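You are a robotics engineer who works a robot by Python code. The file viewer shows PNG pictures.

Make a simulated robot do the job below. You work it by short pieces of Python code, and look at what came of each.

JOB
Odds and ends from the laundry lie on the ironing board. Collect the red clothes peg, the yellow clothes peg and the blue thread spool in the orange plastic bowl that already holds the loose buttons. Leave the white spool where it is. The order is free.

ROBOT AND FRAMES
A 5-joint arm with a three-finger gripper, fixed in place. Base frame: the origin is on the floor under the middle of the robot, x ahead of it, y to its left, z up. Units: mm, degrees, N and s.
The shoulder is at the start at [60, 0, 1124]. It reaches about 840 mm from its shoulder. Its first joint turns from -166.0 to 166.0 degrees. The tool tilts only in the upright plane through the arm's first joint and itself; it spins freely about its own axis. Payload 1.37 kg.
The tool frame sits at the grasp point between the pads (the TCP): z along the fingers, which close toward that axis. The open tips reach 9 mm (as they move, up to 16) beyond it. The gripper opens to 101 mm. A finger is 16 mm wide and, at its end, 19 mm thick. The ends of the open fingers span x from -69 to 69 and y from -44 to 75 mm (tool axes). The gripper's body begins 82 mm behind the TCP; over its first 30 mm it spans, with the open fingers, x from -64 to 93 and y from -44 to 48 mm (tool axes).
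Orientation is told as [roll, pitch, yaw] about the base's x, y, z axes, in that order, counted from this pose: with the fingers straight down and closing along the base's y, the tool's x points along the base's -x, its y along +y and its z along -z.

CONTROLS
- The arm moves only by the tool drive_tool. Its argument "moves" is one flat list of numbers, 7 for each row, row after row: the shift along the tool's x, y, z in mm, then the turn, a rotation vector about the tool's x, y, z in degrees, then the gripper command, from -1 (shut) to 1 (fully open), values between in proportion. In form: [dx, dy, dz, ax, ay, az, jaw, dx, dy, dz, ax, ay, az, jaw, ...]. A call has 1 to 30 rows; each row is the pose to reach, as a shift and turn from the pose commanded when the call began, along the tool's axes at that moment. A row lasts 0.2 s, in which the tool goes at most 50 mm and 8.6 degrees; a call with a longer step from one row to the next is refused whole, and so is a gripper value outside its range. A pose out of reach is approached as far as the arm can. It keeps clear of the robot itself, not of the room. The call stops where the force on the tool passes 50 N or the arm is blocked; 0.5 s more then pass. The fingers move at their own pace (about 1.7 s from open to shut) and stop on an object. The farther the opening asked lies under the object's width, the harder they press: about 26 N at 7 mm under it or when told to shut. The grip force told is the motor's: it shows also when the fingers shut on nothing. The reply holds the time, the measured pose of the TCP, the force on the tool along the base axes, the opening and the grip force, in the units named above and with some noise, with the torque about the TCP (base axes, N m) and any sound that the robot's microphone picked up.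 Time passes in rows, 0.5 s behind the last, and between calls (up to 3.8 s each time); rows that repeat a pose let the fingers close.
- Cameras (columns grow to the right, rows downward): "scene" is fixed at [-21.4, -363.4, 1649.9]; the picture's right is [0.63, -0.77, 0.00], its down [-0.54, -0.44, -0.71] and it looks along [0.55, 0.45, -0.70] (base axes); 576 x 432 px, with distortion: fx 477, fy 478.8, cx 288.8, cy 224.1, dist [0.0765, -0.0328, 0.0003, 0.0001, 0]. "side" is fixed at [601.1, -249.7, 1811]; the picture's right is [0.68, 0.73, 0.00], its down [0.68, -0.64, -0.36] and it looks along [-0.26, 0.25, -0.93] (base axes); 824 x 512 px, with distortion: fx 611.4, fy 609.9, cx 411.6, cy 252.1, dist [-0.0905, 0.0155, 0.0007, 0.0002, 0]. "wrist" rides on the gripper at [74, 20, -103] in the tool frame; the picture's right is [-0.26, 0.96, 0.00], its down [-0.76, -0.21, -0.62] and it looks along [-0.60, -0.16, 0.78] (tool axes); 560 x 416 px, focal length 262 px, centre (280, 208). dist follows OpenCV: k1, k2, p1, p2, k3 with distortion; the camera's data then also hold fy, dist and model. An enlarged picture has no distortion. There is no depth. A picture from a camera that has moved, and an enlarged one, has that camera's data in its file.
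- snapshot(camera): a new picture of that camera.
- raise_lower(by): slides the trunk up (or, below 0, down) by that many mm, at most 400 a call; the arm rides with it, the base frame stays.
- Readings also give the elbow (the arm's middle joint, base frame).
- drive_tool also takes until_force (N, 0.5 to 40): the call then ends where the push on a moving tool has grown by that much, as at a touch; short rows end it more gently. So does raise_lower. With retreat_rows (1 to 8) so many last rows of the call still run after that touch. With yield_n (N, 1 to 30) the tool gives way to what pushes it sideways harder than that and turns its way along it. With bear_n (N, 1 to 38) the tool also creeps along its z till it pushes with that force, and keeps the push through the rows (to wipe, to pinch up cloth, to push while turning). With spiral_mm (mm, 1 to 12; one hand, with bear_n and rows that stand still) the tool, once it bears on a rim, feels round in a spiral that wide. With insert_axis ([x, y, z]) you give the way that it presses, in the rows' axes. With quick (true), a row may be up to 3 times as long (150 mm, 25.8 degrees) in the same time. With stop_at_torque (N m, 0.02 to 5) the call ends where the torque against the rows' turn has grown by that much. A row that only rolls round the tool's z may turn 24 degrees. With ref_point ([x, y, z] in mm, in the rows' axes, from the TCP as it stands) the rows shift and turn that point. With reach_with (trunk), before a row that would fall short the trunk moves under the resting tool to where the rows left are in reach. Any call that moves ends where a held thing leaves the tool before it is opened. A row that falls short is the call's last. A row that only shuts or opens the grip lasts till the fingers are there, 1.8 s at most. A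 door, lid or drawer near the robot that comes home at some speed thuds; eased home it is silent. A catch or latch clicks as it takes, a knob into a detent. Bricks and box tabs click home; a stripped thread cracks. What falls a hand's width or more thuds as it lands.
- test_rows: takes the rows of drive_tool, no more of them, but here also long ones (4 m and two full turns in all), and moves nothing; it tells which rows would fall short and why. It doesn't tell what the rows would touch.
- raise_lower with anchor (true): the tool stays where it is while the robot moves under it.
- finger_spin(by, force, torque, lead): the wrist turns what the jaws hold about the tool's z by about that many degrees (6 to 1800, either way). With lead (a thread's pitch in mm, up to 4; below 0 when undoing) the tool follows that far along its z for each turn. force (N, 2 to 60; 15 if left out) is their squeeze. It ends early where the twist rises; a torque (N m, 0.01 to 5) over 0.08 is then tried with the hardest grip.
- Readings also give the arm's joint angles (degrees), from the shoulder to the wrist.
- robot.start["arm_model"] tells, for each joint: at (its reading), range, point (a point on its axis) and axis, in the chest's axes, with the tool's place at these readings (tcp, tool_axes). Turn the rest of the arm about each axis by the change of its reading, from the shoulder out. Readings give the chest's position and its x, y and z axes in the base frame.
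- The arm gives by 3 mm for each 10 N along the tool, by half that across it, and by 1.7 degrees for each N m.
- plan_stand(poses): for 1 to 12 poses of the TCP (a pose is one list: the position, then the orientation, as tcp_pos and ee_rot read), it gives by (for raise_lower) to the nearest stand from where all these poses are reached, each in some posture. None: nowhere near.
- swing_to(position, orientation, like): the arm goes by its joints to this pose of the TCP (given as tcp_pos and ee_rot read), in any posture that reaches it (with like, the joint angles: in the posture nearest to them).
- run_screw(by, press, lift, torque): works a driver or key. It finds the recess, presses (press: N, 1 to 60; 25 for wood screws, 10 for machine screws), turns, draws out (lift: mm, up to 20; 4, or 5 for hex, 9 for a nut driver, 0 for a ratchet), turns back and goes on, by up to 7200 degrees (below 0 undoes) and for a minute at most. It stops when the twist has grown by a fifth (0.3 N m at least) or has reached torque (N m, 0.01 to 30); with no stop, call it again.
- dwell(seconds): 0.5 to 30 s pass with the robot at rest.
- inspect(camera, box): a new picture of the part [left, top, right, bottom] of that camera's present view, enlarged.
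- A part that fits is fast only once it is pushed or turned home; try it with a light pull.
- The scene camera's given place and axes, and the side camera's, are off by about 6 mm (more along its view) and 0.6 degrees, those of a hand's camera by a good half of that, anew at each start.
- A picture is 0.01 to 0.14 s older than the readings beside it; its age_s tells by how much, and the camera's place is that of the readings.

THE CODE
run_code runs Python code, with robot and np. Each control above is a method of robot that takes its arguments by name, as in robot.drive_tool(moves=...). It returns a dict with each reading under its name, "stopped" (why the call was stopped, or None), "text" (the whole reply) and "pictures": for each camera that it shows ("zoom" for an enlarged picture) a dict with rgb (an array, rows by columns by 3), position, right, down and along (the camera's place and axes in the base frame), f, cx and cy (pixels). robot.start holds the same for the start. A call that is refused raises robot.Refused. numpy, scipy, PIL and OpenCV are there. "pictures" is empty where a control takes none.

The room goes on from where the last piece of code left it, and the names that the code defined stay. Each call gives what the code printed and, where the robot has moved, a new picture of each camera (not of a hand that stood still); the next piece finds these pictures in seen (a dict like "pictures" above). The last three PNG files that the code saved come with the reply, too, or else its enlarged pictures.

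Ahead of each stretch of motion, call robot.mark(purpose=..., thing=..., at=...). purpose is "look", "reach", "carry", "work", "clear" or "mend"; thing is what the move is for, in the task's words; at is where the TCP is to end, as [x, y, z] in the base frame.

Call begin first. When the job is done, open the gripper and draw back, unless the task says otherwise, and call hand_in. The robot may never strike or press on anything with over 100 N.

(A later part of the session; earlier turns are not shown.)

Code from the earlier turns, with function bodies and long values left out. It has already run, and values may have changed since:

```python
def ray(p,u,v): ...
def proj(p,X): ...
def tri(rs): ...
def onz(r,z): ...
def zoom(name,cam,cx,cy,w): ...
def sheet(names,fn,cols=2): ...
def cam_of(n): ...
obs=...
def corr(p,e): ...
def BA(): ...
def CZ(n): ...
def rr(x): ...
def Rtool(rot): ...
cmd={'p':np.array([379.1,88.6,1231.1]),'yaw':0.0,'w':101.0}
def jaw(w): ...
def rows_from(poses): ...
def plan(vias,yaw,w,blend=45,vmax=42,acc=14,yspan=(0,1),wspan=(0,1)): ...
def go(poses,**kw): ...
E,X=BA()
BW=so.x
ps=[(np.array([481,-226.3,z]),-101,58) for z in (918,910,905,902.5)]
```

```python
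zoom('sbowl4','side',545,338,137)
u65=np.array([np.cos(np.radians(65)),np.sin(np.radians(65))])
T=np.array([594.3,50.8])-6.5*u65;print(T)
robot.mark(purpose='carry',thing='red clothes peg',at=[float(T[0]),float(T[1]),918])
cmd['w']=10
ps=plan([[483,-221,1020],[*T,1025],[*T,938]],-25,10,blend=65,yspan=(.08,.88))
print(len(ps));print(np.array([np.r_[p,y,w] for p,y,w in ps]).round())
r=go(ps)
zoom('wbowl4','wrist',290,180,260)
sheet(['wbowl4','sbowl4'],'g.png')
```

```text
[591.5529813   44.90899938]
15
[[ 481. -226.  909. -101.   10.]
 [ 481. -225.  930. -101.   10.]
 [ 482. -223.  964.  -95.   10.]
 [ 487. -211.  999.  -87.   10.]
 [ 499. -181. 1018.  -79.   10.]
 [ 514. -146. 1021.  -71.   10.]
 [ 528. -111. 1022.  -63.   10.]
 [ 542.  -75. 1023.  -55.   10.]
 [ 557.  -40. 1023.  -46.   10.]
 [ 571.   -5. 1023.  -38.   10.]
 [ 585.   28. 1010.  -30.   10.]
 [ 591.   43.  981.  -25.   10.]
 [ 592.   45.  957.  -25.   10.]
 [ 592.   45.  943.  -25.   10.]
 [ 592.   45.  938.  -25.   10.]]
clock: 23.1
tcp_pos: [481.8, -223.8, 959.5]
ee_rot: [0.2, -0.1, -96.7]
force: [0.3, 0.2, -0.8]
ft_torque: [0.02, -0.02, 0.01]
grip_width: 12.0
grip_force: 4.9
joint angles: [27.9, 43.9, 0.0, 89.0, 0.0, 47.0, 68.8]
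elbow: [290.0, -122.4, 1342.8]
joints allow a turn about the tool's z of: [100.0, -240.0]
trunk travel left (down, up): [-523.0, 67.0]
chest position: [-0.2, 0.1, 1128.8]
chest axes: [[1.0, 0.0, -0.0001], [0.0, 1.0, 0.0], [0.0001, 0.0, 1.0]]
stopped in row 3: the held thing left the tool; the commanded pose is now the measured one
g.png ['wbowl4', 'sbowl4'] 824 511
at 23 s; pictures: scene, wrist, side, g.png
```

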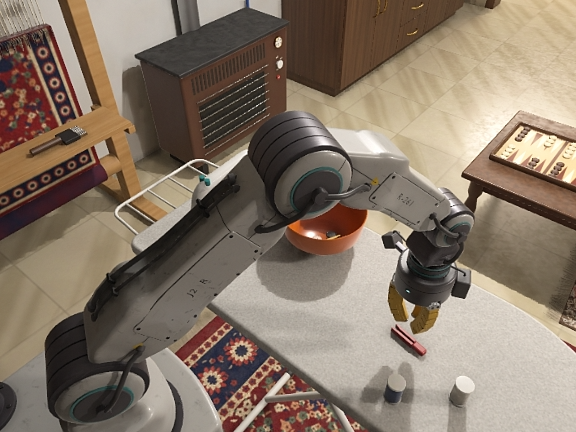

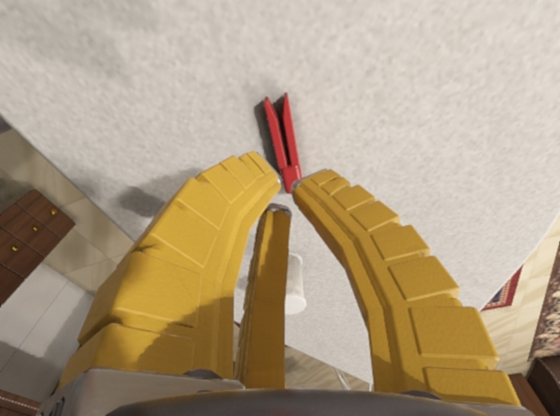

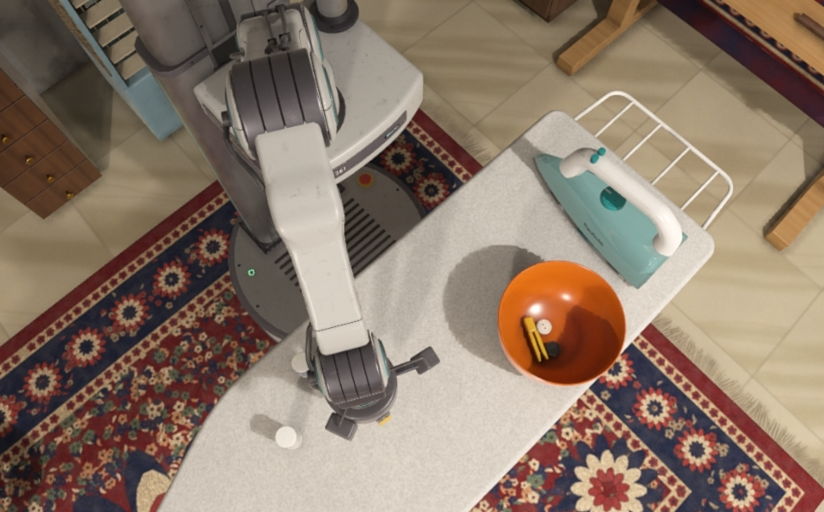

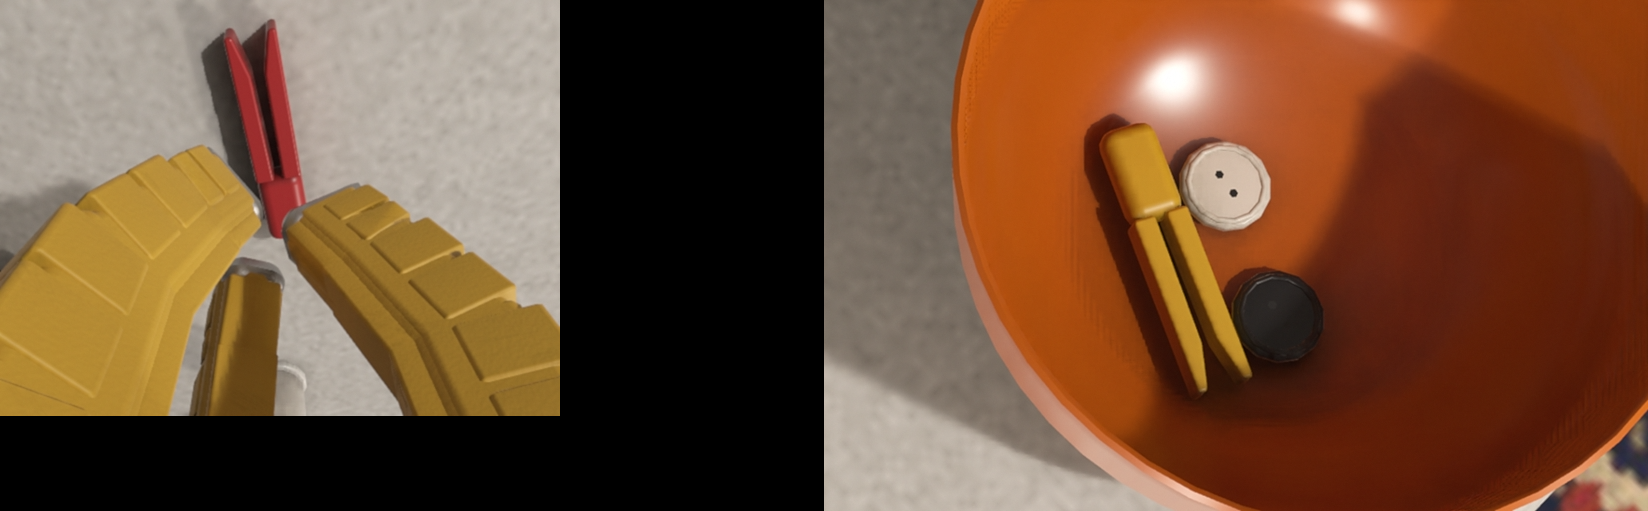

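```python
pts=[onz(ray(CZ('wbowl4'),*uv),897.5) for uv in ((230,32),(271,22),(279,180))]
print(np.round(pts,1));d=(pts[0]+pts[1])/2-pts[2];print(np.degrees(np.arctan2(d[1],d[0])),np.linalg.norm(d))
zoom('cr4','scene',408,339,96);zoom('wr4','wrist',280,145,150)
sheet(['cr','cr4','wr4'],'g.png')
for k,uv2,uv3 in (('rt1',(214,35),(206,48)),('rt2',(274,16),(273,28))):
    print(tri([ray(CZ(n),u,v) for n,u,v in obs[k]]+[ray(CZ('wr2'),*uv2)]))
```

```text
[[ 487.9 -190.6  897.5]
 [ 499.3 -192.4  897.5]
 [ 484.1 -239.2  897.5]]
78.7633785808094 48.605735264135255
g.png ['cr', 'cr4', 'wr4'] 576 435
(array([ 487.0063889 , -190.35565767,  896.44714169]), [1.5, 0.1, 1.5])
(array([ 499.21895479, -192.46186925,  896.43449719]), [1.1, 0.1, 1.1])
at 23 s; pictures: g.png
```

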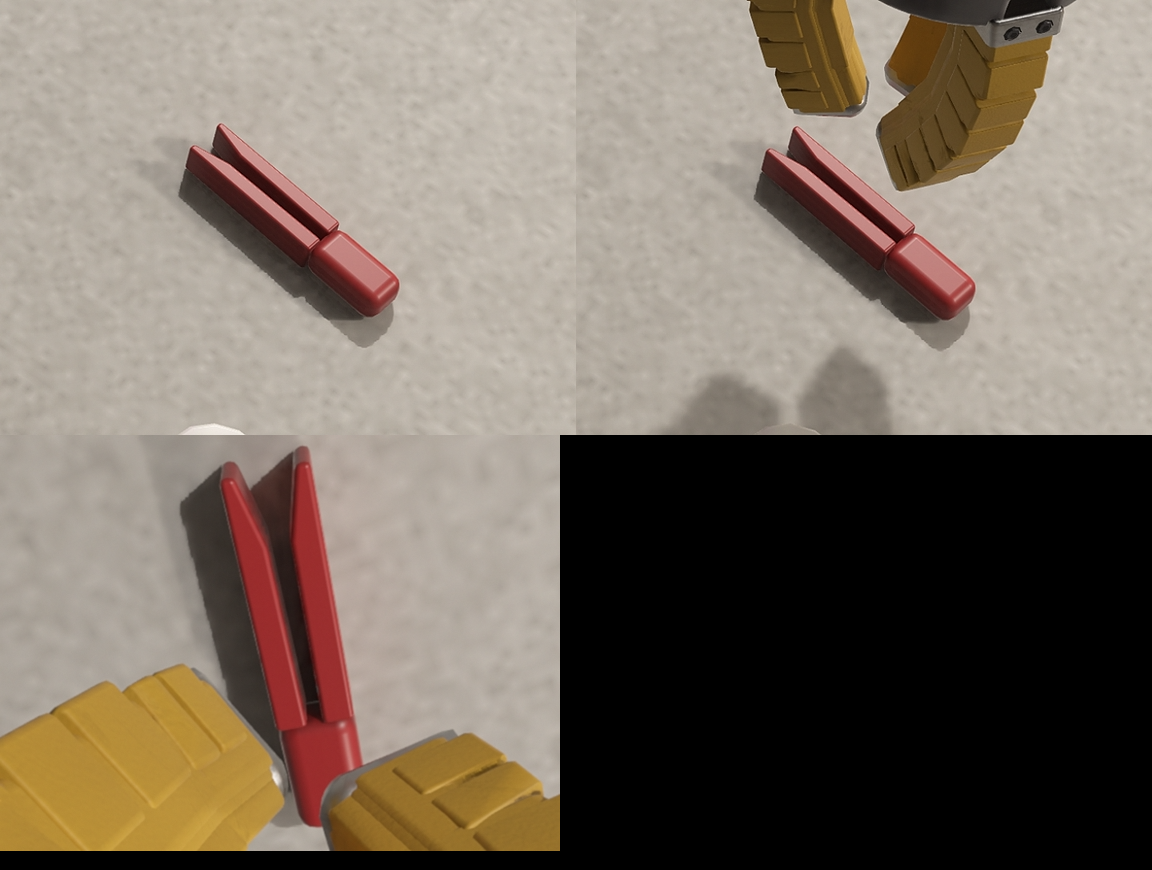

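```python
robot.mark(purpose='mend',thing='red clothes peg',at=[481.3,-230.5,899])
ps=[(np.array([481.6,-226,955]),-99,42),(np.array([481.3,-230.5,940]),-101.2,42)]+[(np.array([481.3,-230.5,z]),-101.2,42) for z in (925,912,907,904,902,901,900,899,898,897)]
r=go(ps,until_force=2.5)
zoom('wr3','wrist',290,190,220);zoom('cr3','scene',408,330,96)
sheet(['wr3','cr3'],'g.png')
```

```text
clock: 27.0
tcp_pos: [479.4, -231.0, 900.6]
ee_rot: [-0.1, -0.1, -101.2]
force: [-0.5, -0.5, 0.2]
ft_torque: [0.0, -0.02, -0.01]
grip_width: 40.9
grip_force: 4.0
joint angles: [28.7, 50.8, 0.0, 89.3, 0.0, 39.8, 72.5]
elbow: [308.0, -135.6, 1307.2]
joints allow a turn about the tool's z of: [100.0, -240.0]
trunk travel left (down, up): [-523.0, 67.0]
chest position: [-0.2, 0.1, 1128.8]
chest axes: [[1.0, 0.0, -0.0001], [0.0, 1.0, 0.0], [0.0001, 0.0, 1.0]]
stopped in row 11: the force on the tool changed by as much as was asked; the commanded pose now lies on the row's line, as far along as the tool got
g.png ['wr3', 'cr3'] 576 435
at 27 s; pictures: scene, wrist, side, g.png
```

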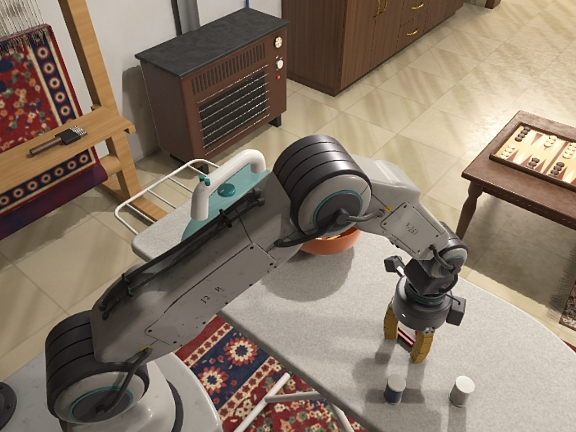

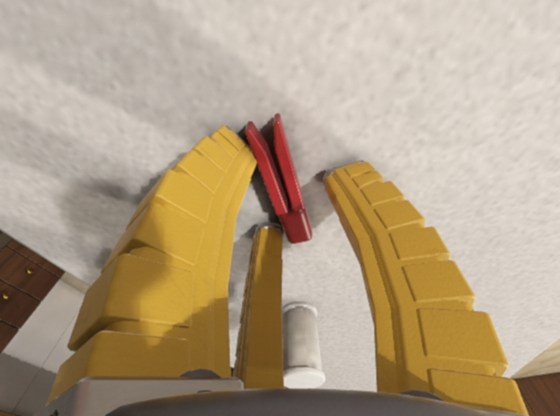

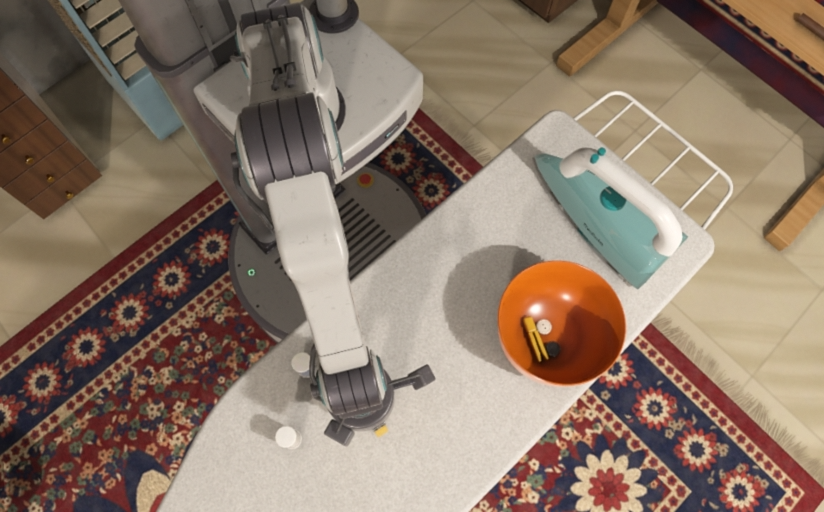

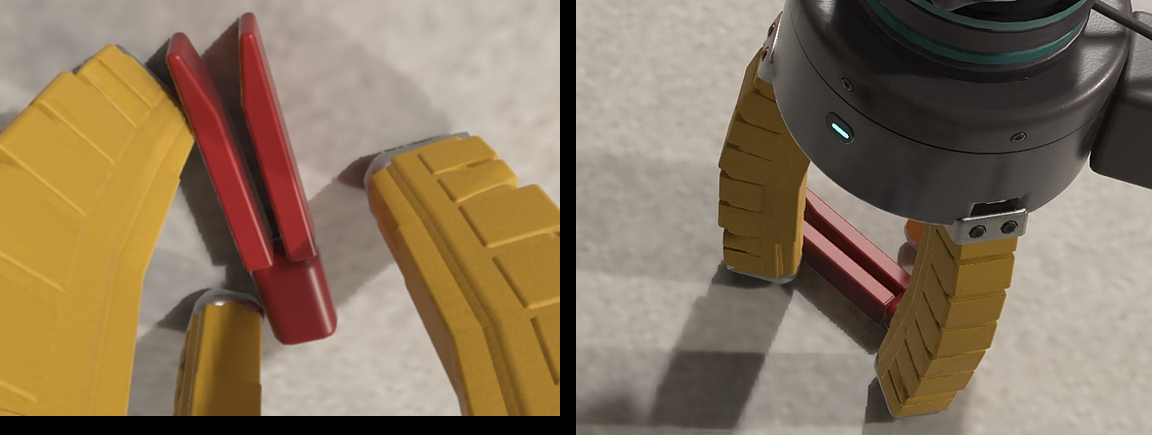

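```python
r=go([(cmd['p'].copy(),cmd['yaw'],14)])
zoom('wr3','wrist',290,190,220);zoom('cr3','scene',408,330,96)
sheet(['wr3','cr3'],'g.png')
```

```text
clock: 27.6
tcp_pos: [479.6, -228.9, 899.7]
ee_rot: [-0.1, -0.1, -101.2]
force: [-0.3, 0.1, 0.7]
mean force: [0.28, -0.3, 0.39]
ft_torque: [0.01, -0.01, 0.0]
grip_width: 22.4
grip_force: 10.3
joint angles: [28.7, 50.8, 0.0, 89.5, 0.0, 39.7, 72.5]
elbow: [308.0, -135.6, 1307.2]
joints allow a turn about the tool's z of: [100.0, -240.0]
trunk travel left (down, up): [-523.0, 67.0]
chest position: [-0.1, 0.1, 1128.8]
chest axes: [[1.0, 0.0, -0.0001], [0.0, 1.0, 0.0], [0.0001, 0.0, 1.0]]
stopped in row 1: the held thing left the tool; the commanded pose is now the measured one
g.png ['wr3', 'cr3'] 576 435
at 28 s; pictures: scene, wrist, side, g.png
```

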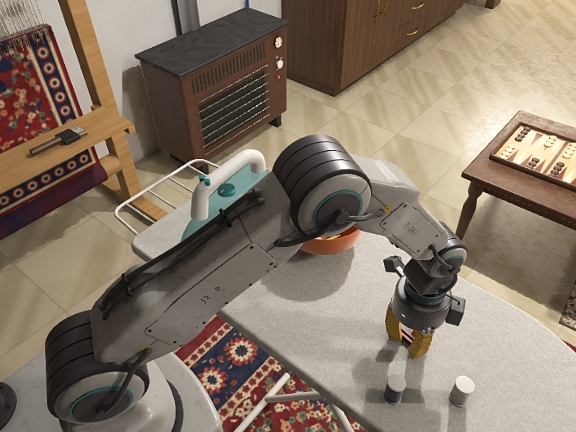

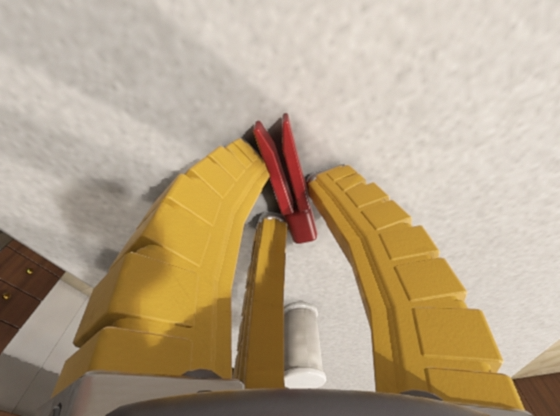

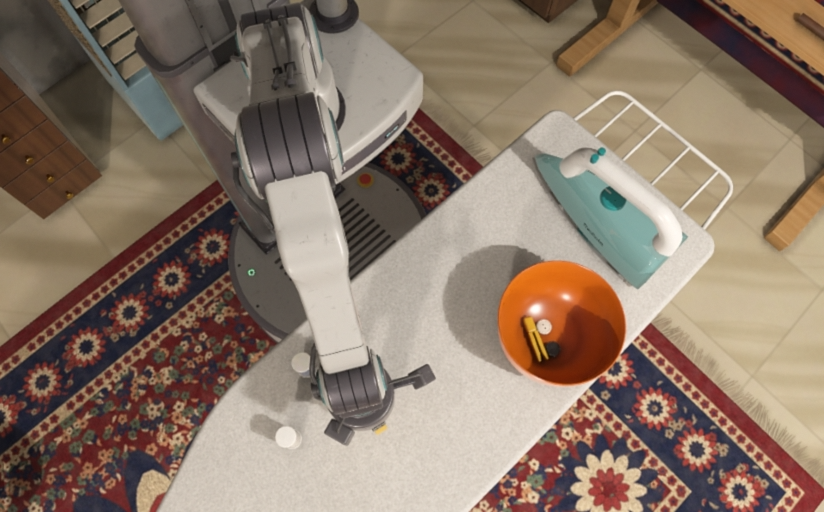

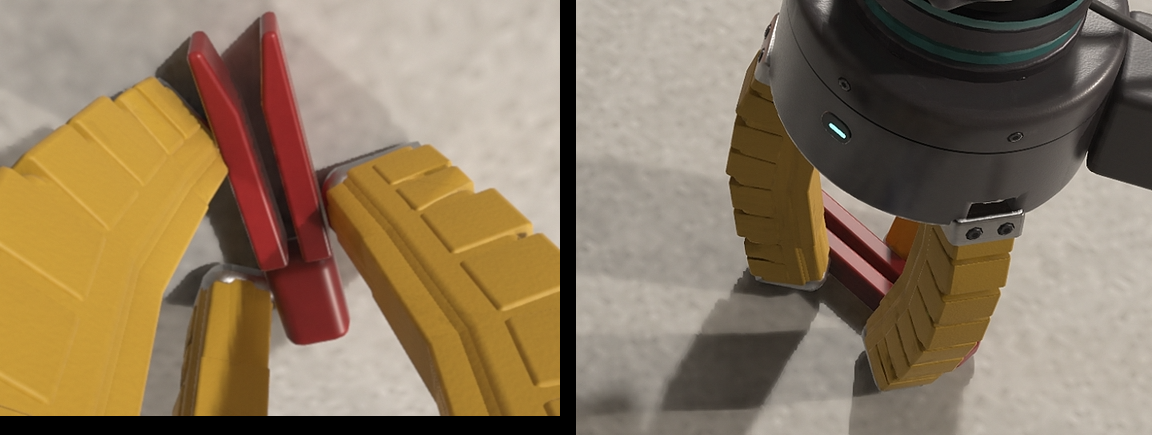

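```python
cmd['p']=np.array([479.8,-230,900.2])
r=go([(cmd['p'].copy(),cmd['yaw'],14)])
if 16.8<r['grip_width']<23 and r['grip_force']>15:
    robot.mark(purpose='carry',thing='red clothes peg',at=[float(T[0]),float(T[1]),917])
    ps=plan([[482,-225,1020],[*T,1025],[*T,938]],-25,14,blend=65,yspan=(.08,.88),acc=11)
    r=go(ps)
zoom('wbowl5','wrist',290,180,260);sheet(['wbowl5'],'g.png',1)
```

```text
clock: 27.9
tcp_pos: [480.6, -230.3, 902.0]
ee_rot: [0.0, -0.1, -101.2]
force: [0.0, -0.1, 1.1]
mean force: [0.52, -0.59, 1.04]
ft_torque: [0.0, -0.04, -0.01]
grip_width: 17.9
grip_force: 18.2
joint angles: [28.7, 50.7, 0.0, 89.5, 0.0, 39.7, 72.5]
elbow: [307.3, -134.0, 1308.1]
joints allow a turn about the tool's z of: [100.0, -240.0]
trunk travel left (down, up): [-523.0, 67.0]
chest position: [-0.2, 0.2, 1128.9]
chest axes: [[1.0, 0.0, -0.0001], [0.0, 1.0, -0.0001], [0.0001, 0.0001, 1.0]]
clock: 31.8
tcp_pos: [590.0, 45.5, 938.1]
ee_rot: [-0.3, 0.1, -25.0]
force: [0.9, 0.1, -0.3]
ft_torque: [0.0, 0.0, 0.04]
grip_width: 16.7
grip_force: 18.8
joint angles: [-4.9, 55.0, 0.0, 69.6, 0.0, 55.6, 29.9]
elbow: [355.5, 25.7, 1290.5]
joints allow a turn about the tool's z of: [140.0, -200.0]
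trunk travel left (down, up): [-523.0, 67.0]
chest position: [0.1, 1.2, 1128.8]
chest axes: [[1.0, 0.0, -0.0004], [0.0, 1.0, -0.0008], [0.0004, 0.0008, 1.0]]
g.png ['wbowl5'] 560 416
at 32 s; pictures: scene, wrist, side, g.png
```

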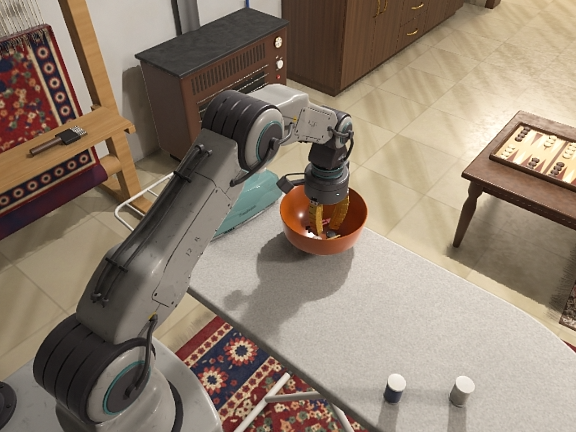

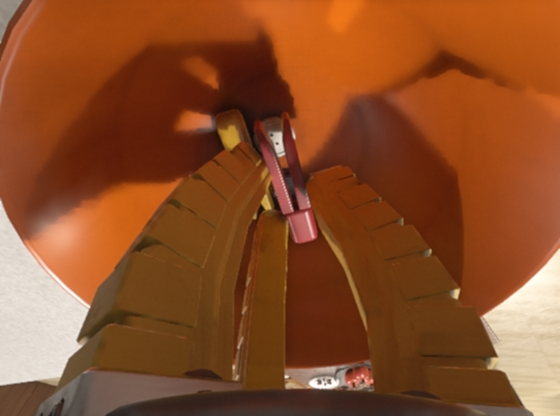

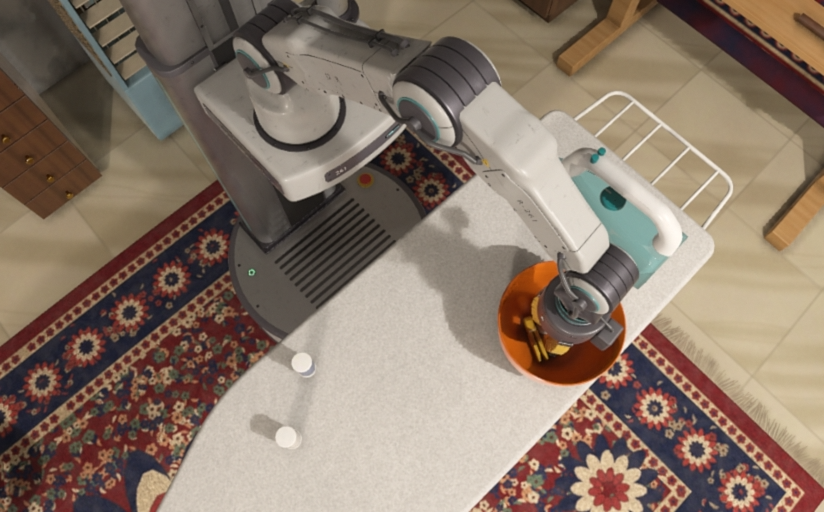

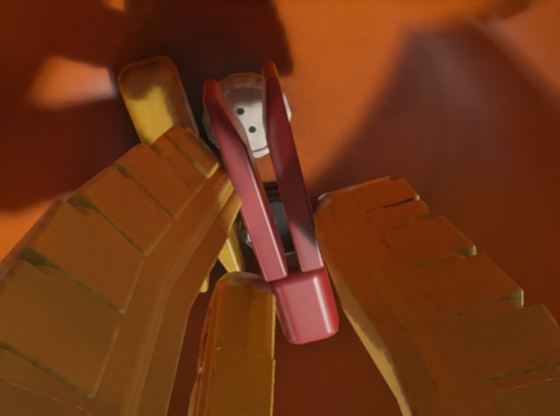

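```python
r=go([(np.array([T[0]+0.5,T[1]-0.3,z]),-25,14) for z in (932,925,920,917.5,916)],until_force=2.5)
robot.mark(purpose='clear',thing='red clothes peg',at=[float(v) for v in cmd['p']])
r=go([(cmd['p'].copy(),cmd['yaw'],31)])
zoom('wbowl6','wrist',290,180,260);sheet(['wbowl6'],'g.png',1)
```

```text
clock: 33.2
tcp_pos: [592.0, 45.5, 917.1]
ee_rot: [-0.3, 0.1, -25.0]
force: [-0.1, -0.7, 0.0]
ft_torque: [0.02, 0.02, 0.02]
grip_width: 16.7
grip_force: 18.8
joint angles: [-4.8, 57.3, 0.0, 69.8, 0.0, 53.2, 29.8]
elbow: [362.8, 25.6, 1277.3]
joints allow a turn about the tool's z of: [140.0, -200.0]
trunk travel left (down, up): [-523.0, 67.0]
chest position: [0.2, 1.2, 1128.8]
chest axes: [[1.0, 0.0, -0.0005], [0.0, 1.0, -0.0008], [0.0005, 0.0008, 1.0]]
clock: 34.0
tcp_pos: [591.9, 45.4, 916.9]
ee_rot: [-0.2, 0.0, -25.0]
force: [0.1, -0.5, 0.1]
mean force: [0.15, 0.03, -0.06]
ft_torque: [-0.03, 0.02, 0.01]
grip_width: 29.9
grip_force: 3.9
joint angles: [-4.8, 57.1, 0.0, 70.2, 0.0, 52.8, 29.8]
elbow: [362.4, 24.7, 1277.4]
joints allow a turn about the tool's z of: [140.0, -200.0]
trunk travel left (down, up): [-523.0, 67.0]
chest position: [0.1, 1.2, 1128.8]
chest axes: [[1.0, 0.0, -0.0004], [0.0, 1.0, -0.0008], [0.0004, 0.0008, 1.0]]
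g.png ['wbowl6'] 560 416
at 34 s; pictures: scene, wrist, side, g.png
```

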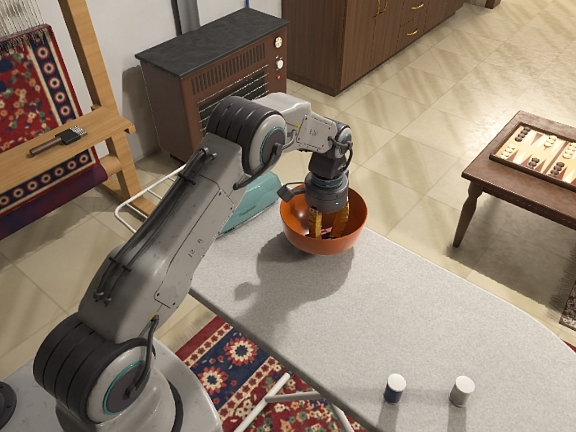

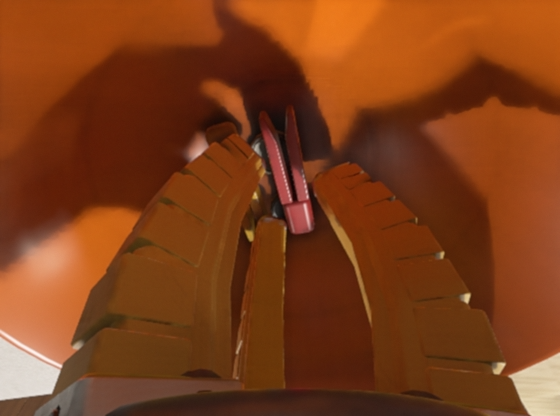

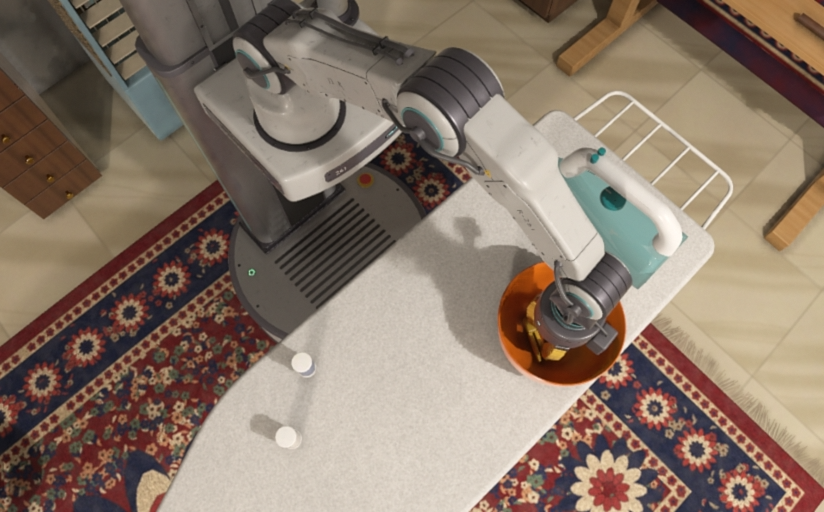

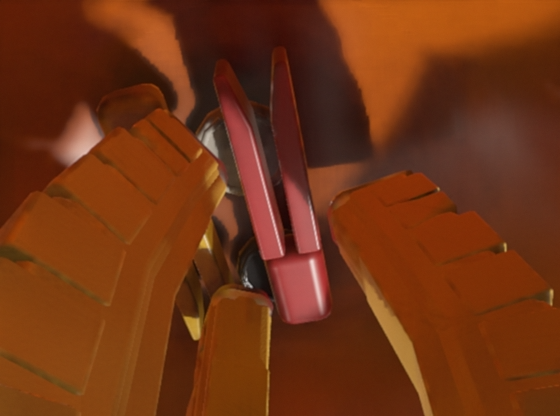

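```python
robot.mark(purpose='reach',thing='blue thread spool',at=[376,-256.6,924])
ps=plan([[*cmd['p'][:2],1022],[376,-256.6,1025],[376,-256.6,968]],-60,62,blend=62,yspan=(.15,.85),wspan=(.2,.6))
print(np.array([np.r_[p,y,w] for p,y,w in ps]).round())
r=go(ps)
zoom('wb3','wrist',290,180,220);zoom('cb3','scene',400,370,110);zoom('sbowl7','side',555,330,160)
sheet(['wb3','cb3','sbowl7'],'g.png')
print(proj(CZ('wb3'),X['bt']),proj(CZ('wb3'),X['bt']-[0,0,49]))
```

```text
[[ 592.   45.  922.  -25.   31.]
 [ 592.   45.  942.  -25.   31.]
 [ 592.   44.  974.  -25.   31.]
 [ 582.   30. 1009.  -27.   31.]
 [ 560.   -0. 1022.  -32.   37.]
 [ 536.  -33. 1023.  -36.   44.]
 [ 513.  -66. 1023.  -40.   50.]
 [ 490.  -98. 1023.  -44.   56.]
 [ 466. -131. 1024.  -48.   62.]
 [ 443. -164. 1024.  -52.   62.]
 [ 419. -196. 1024.  -56.   62.]
 [ 396. -228. 1022.  -60.   62.]
 [ 381. -250. 1007.  -60.   62.]
 [ 376. -256.  986.  -60.   62.]
 [ 376. -257.  973.  -60.   62.]
 [ 376. -257.  968.  -60.   62.]]
clock: 38.1
tcp_pos: [375.7, -256.9, 968.5]
ee_rot: [-0.1, 0.0, -59.9]
force: [-1.5, 0.4, -0.2]
ft_torque: [0.01, -0.01, 0.0]
grip_width: 61.1
grip_force: 2.8
joint angles: [39.1, 34.1, 0.0, 108.1, 0.0, 37.8, 20.8]
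elbow: [231.2, -134.5, 1385.6]
joints allow a turn about the tool's z of: [150.0, -190.0]
trunk travel left (down, up): [-523.0, 67.0]
chest position: [-0.4, -1.3, 1129.7]
chest axes: [[1.0, 0.0, 0.0002], [0.0, 1.0, 0.0], [-0.0002, 0.0, 1.0]]
g.png ['wb3', 'cb3', 'sbowl7'] 824 511
[[243.46881967 184.40130141]] [[246.10369616  94.94466465]]
at 38 s; pictures: scene, wrist, side, g.png
```

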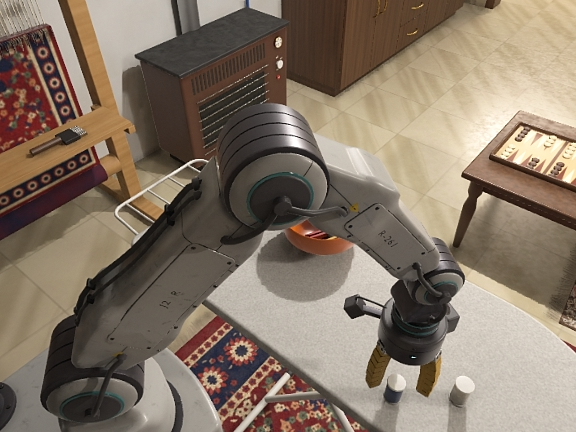

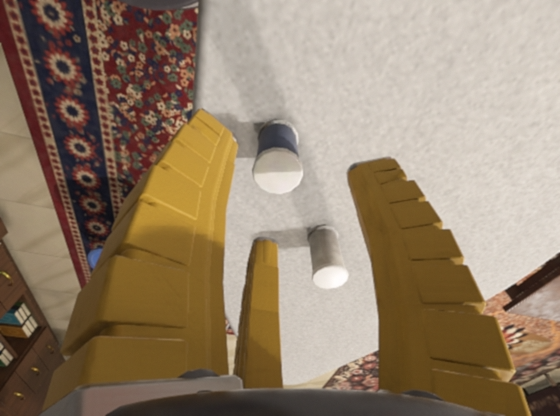

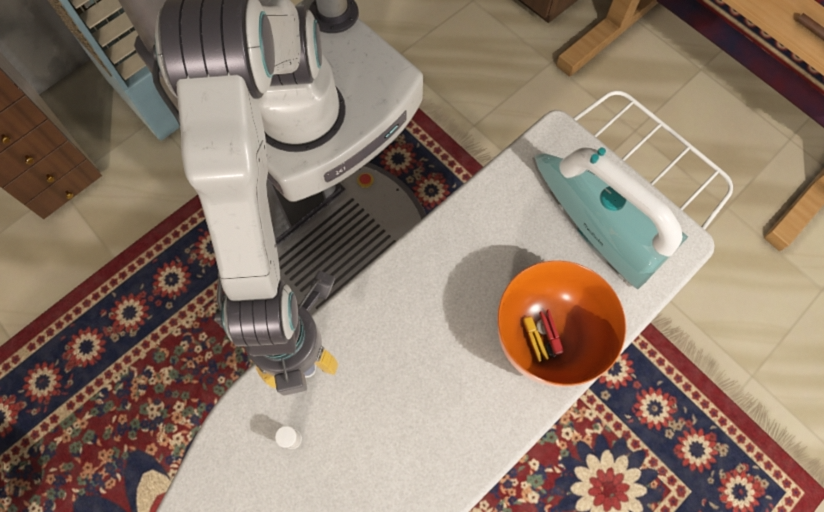

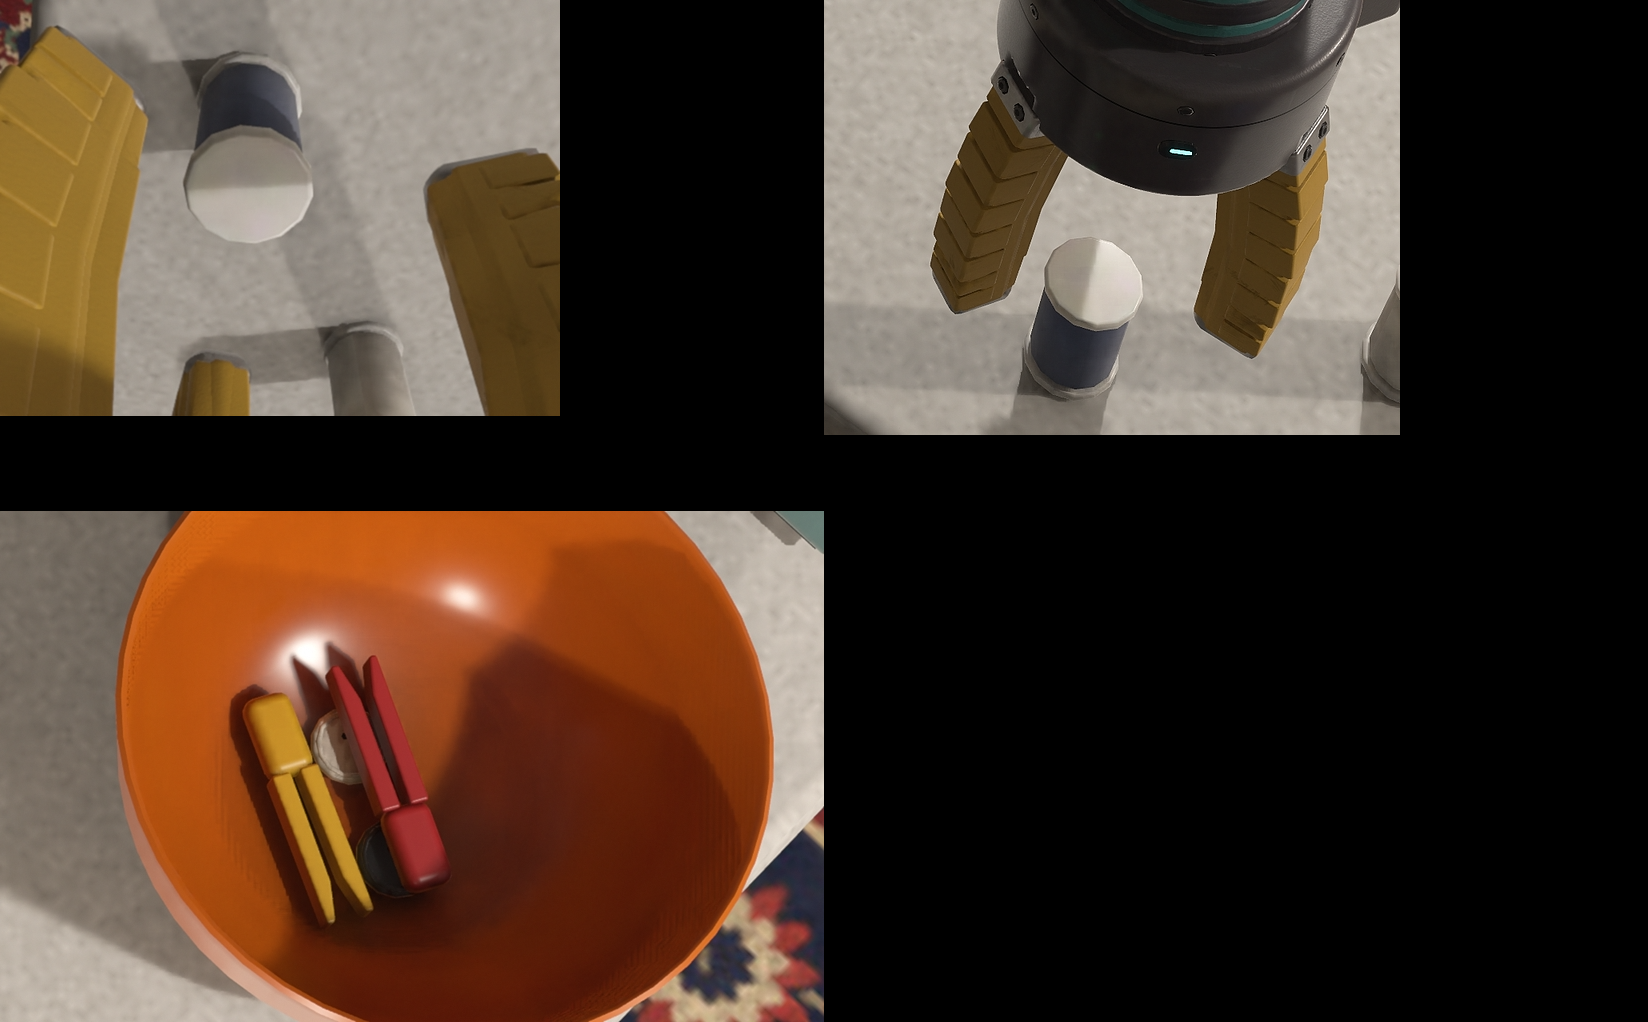

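```python
sp=onz(ray(CZ('wb3'),249,187),937);print(sp)
for uv in ((379,146),(428,290),(449,362)):
    p=onz(ray(CZ('sbowl7'),*uv),904.5);print(p.round(1),(p[:2]-BW[:2])@u65)
G=np.array([376.4,-256.6])
ps=[(np.array([*G,z]),-60,62) for z in (961,947,934,927,924)]
ps.append((ps[-1][0],-60,20))
r=go(ps)
zoom('wb4','wrist',290,200,220);zoom('cb4','scene',400,380,110)
sheet(['wb4','cb4'],'g.png')
```

```text
[ 376.92968038 -257.0882428   937.        ]
[566.5  76.3 904.5] 11.426391629352475
[606.8  53.8 904.5] 8.064719551399165
[625.8  42.1 904.5] 5.431224893598761
clock: 44.5
tcp_pos: [377.3, -257.2, 924.1]
ee_rot: [-0.1, 0.1, -59.9]
force: [-0.4, 0.2, 2.5]
ft_torque: [-0.02, 0.02, 0.0]
grip_width: 25.2
grip_force: 18.3
joint angles: [39.1, 39.6, 0.0, 109.2, 0.0, 31.3, 20.9]
elbow: [248.6, -151.7, 1360.2]
joints allow a turn about the tool's z of: [150.0, -190.0]
trunk travel left (down, up): [-523.0, 67.0]
chest position: [-0.5, -1.3, 1129.8]
chest axes: [[1.0, 0.0, 0.0003], [0.0, 1.0, 0.0], [-0.0003, 0.0, 1.0]]
g.png ['wb4', 'cb4'] 576 435
at 46 s; pictures: scene, wrist, side, g.png
```

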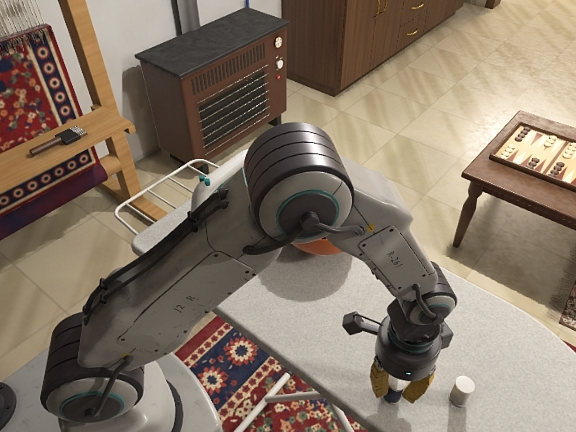

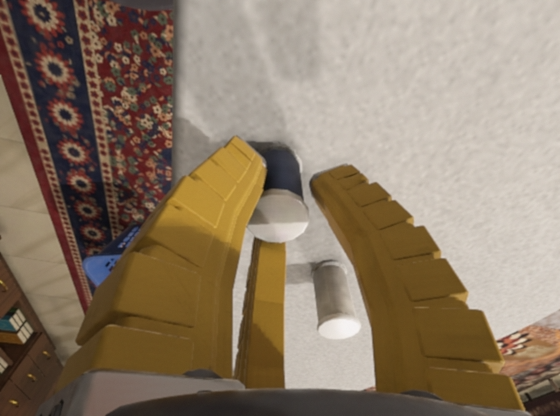

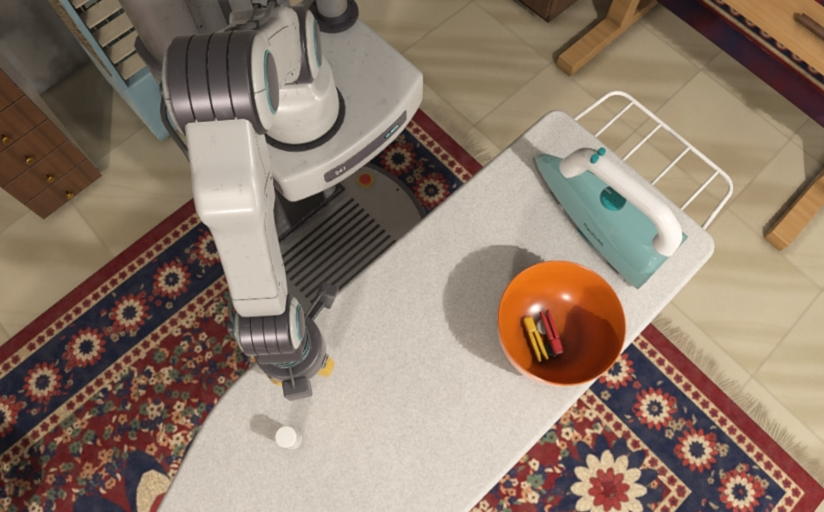

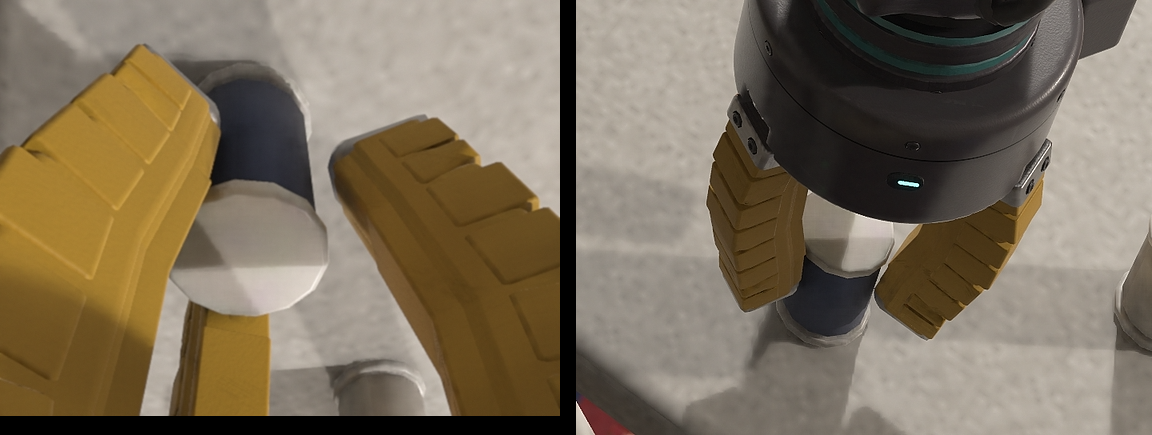

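```python
P2=np.array(r['tcp_pos']);R2=Rtool(r['ee_rot'])
top=onz(ray(CZ('wb4'),248,255),937);print('top',R2.T@(top-P2), np.linalg.norm(onz(ray(CZ('wb4'),328,255),937)-top))
for nm,uv in (('right tip',(330,168)),('left tip',(220,120)),('thread edge',(311,170))):
    for z in (912,916):print(nm,(R2.T@(onz(ray(CZ('wb4'),*uv),z)-P2)).round(1))
zoom('wb5','wrist',285,190,110);zoom('cb5','scene',398,388,96);sheet(['wb5','cb5','cb'],'g.png')
```

```text
top [  1.88616391  -0.31808254 -12.89619215] 13.990986314922885
right tip [-0.8 16.  12.1]
right tip [ 1.9 16.2  8.1]
left tip [15.5 -2.3 12.1]
left tip [17.7 -1.5  8.1]
thread edge [-0.3 12.2 12.1]
thread edge [ 2.4 12.5  8.1]
g.png ['wb5', 'cb5', 'cb'] 576 435
at 48 s; pictures: g.png
```

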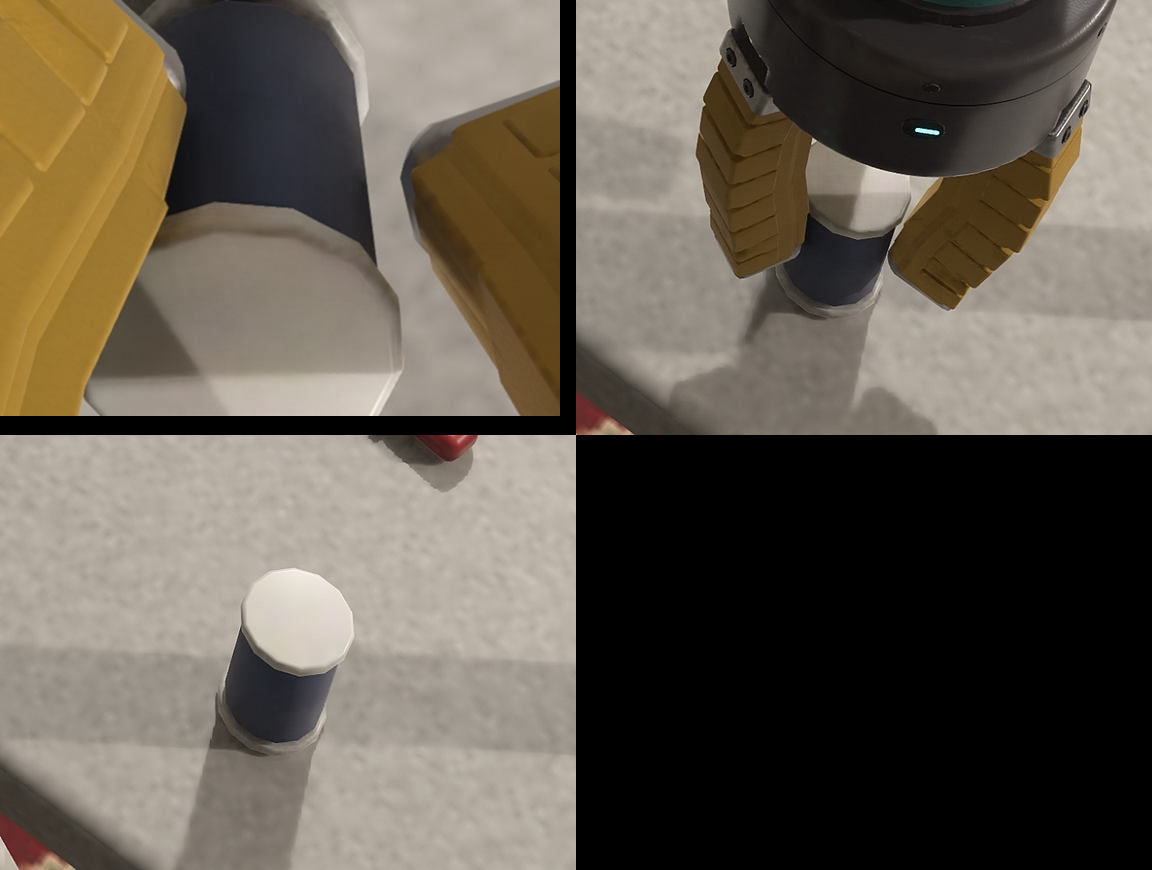

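```python
T2=np.array([610.4,73.7])
robot.mark(purpose='carry',thing='blue thread spool',at=[610.4,73.7,927.5])
ps=plan([[378,-254,1040],[*T2,1050],[*T2,948]],-95,20,blend=65,yspan=(.12,.88),acc=10)
print(np.array([np.r_[p,y,w] for p,y,w in ps]).round())
r=go(ps)
zoom('wbowl8','wrist',290,190,260);zoom('cbowl8','scene',323,215,120);sheet(['wbowl8','cbowl8'],'g.png')
```

```text
[[ 376. -256.  929.  -60.   20.]
 [ 377. -256.  943.  -60.   20.]
 [ 377. -256.  968.  -60.   20.]
 [ 379. -252. 1001.  -61.   20.]
 [ 394. -232. 1033.  -64.   20.]
 [ 417. -199. 1042.  -67.   20.]
 [ 441. -166. 1043.  -71.   20.]
 [ 465. -132. 1044.  -74.   20.]
 [ 488.  -98. 1045.  -77.   20.]
 [ 512.  -64. 1046.  -81.   20.]
 [ 536.  -31. 1047.  -84.   20.]
 [ 560.    3. 1048.  -87.   20.]
 [ 584.   37. 1047.  -91.   20.]
 [ 603.   63. 1030.  -94.   20.]
 [ 610.   73. 1002.  -95.   20.]
 [ 610.   74.  979.  -95.   20.]
 [ 610.   74.  962.  -95.   20.]
 [ 610.   74.  951.  -95.   20.]
 [ 610.   74.  948.  -95.   20.]]
clock: 53.3
tcp_pos: [610.9, 72.2, 946.5]
ee_rot: [-0.1, -0.1, -95.0]
force: [0.5, -0.1, 1.3]
ft_torque: [0.03, 0.0, 0.01]
grip_width: 24.2
grip_force: 17.8
joint angles: [-7.5, 58.5, 0.0, 59.7, 0.0, 61.9, 102.5]
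elbow: [364.1, 40.6, 1270.0]
joints allow a turn about the tool's z of: [70.0, -270.0]
trunk travel left (down, up): [-523.0, 67.0]
chest position: [1.6, 1.1, 1129.1]
chest axes: [[1.0, 0.0, -0.0005], [0.0, 1.0, -0.0009], [0.0005, 0.0009, 1.0]]
g.png ['wbowl8', 'cbowl8'] 576 435
at 54 s; pictures: scene, wrist, side, g.png
```

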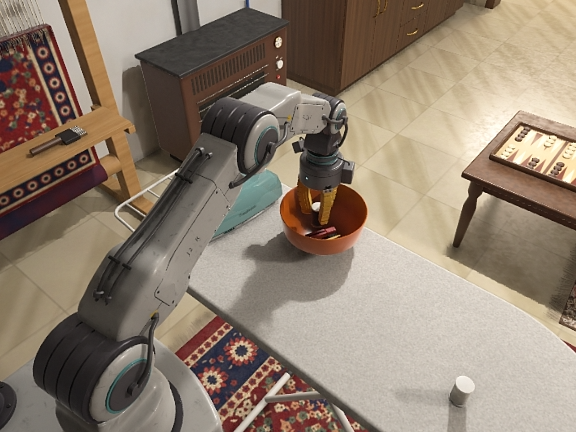

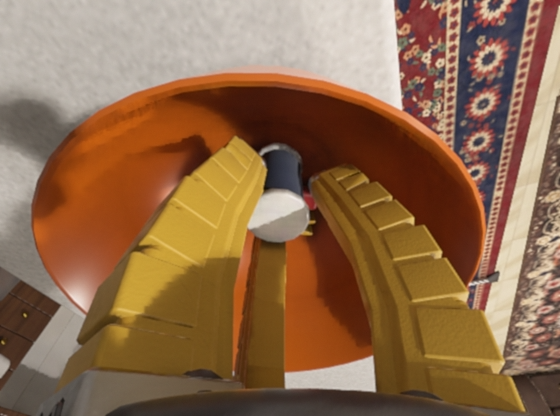

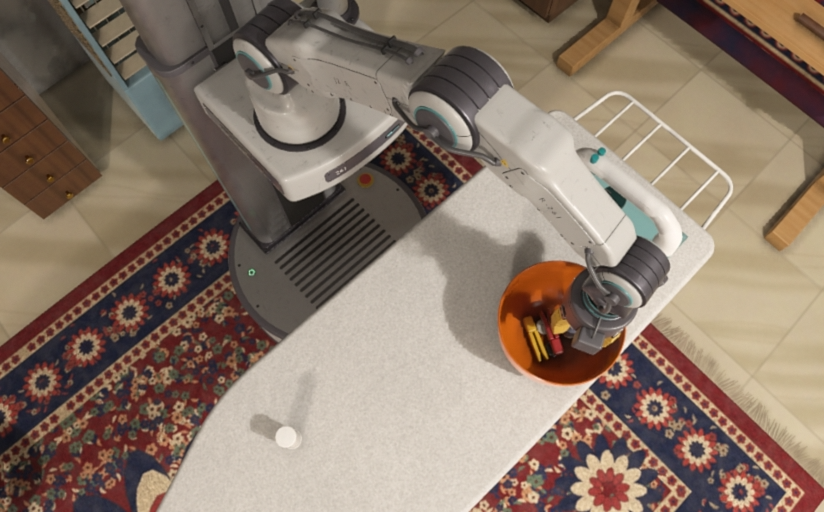

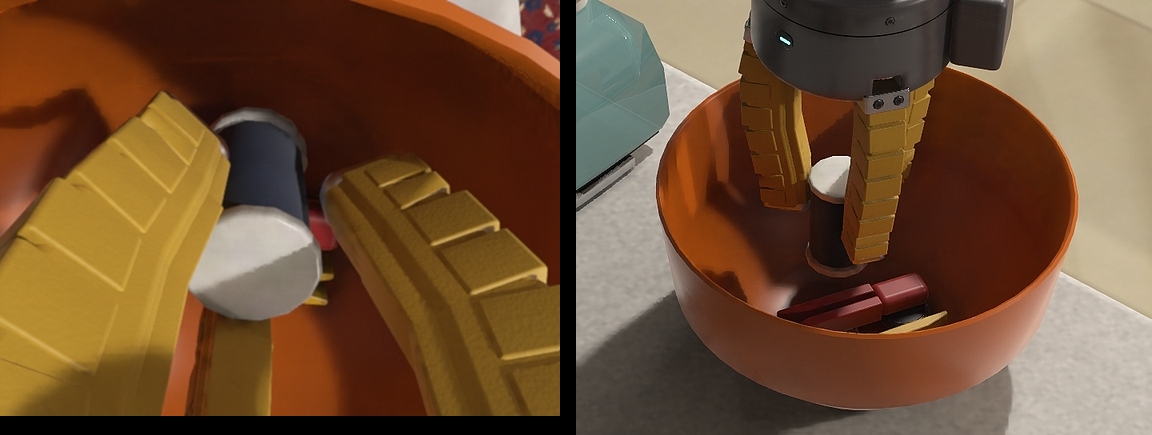

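```python
r=go([(np.array([*T2,z]),-95,20) for z in (942,936,932,930,928.5,927.5,926.5,925.5)],until_force=2.5)
robot.mark(purpose='clear',thing='blue thread spool',at=[560,40,1120])
r=go([(cmd['p'].copy(),cmd['yaw'],41)])
zoom('wbowl9','wrist',290,190,260);zoom('cbowl9','scene',323,215,120);sheet(['wbowl9','cbowl9'],'g.png')
```

```text
clock: 58.6
tcp_pos: [610.9, 75.7, 929.9]
ee_rot: [-0.1, -0.1, -95.0]
force: [0.8, 0.1, 1.2]
ft_torque: [-0.03, -0.02, -0.02]
grip_width: 25.0
grip_force: 18.2
joint angles: [-7.6, 60.1, 0.0, 60.2, 0.0, 59.8, 102.6]
elbow: [366.9, 40.2, 1261.2]
joints allow a turn about the tool's z of: [70.0, -270.0]
trunk travel left (down, up): [-523.0, 67.0]
chest position: [1.5, 1.1, 1129.1]
chest axes: [[1.0, 0.0, -0.0004], [0.0, 1.0, -0.0008], [0.0004, 0.0008, 1.0]]
stopped in row 8: the force on the tool changed by as much as was asked; the commanded pose now lies on the row's line, as far along as the tool got
clock: 59.6
tcp_pos: [610.5, 76.0, 929.5]
ee_rot: [-0.2, -0.1, -95.0]
force: [0.6, 0.0, 0.9]
mean force: [-0.03, -0.1, 0.16]
ft_torque: [0.04, 0.04, 0.0]
grip_width: 39.7
grip_force: 3.3
joint angles: [-7.6, 60.1, 0.0, 60.3, 0.0, 59.8, 102.6]
elbow: [366.9, 40.2, 1261.2]
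joints allow a turn about the tool's z of: [70.0, -270.0]
trunk travel left (down, up): [-523.0, 67.0]
chest position: [1.5, 1.1, 1129.1]
chest axes: [[1.0, 0.0, -0.0005], [0.0, 1.0, -0.0009], [0.0005, 0.0009, 1.0]]
g.png ['wbowl9', 'cbowl9'] 576 435
at 60 s; pictures: scene, wrist, side, g.png
```

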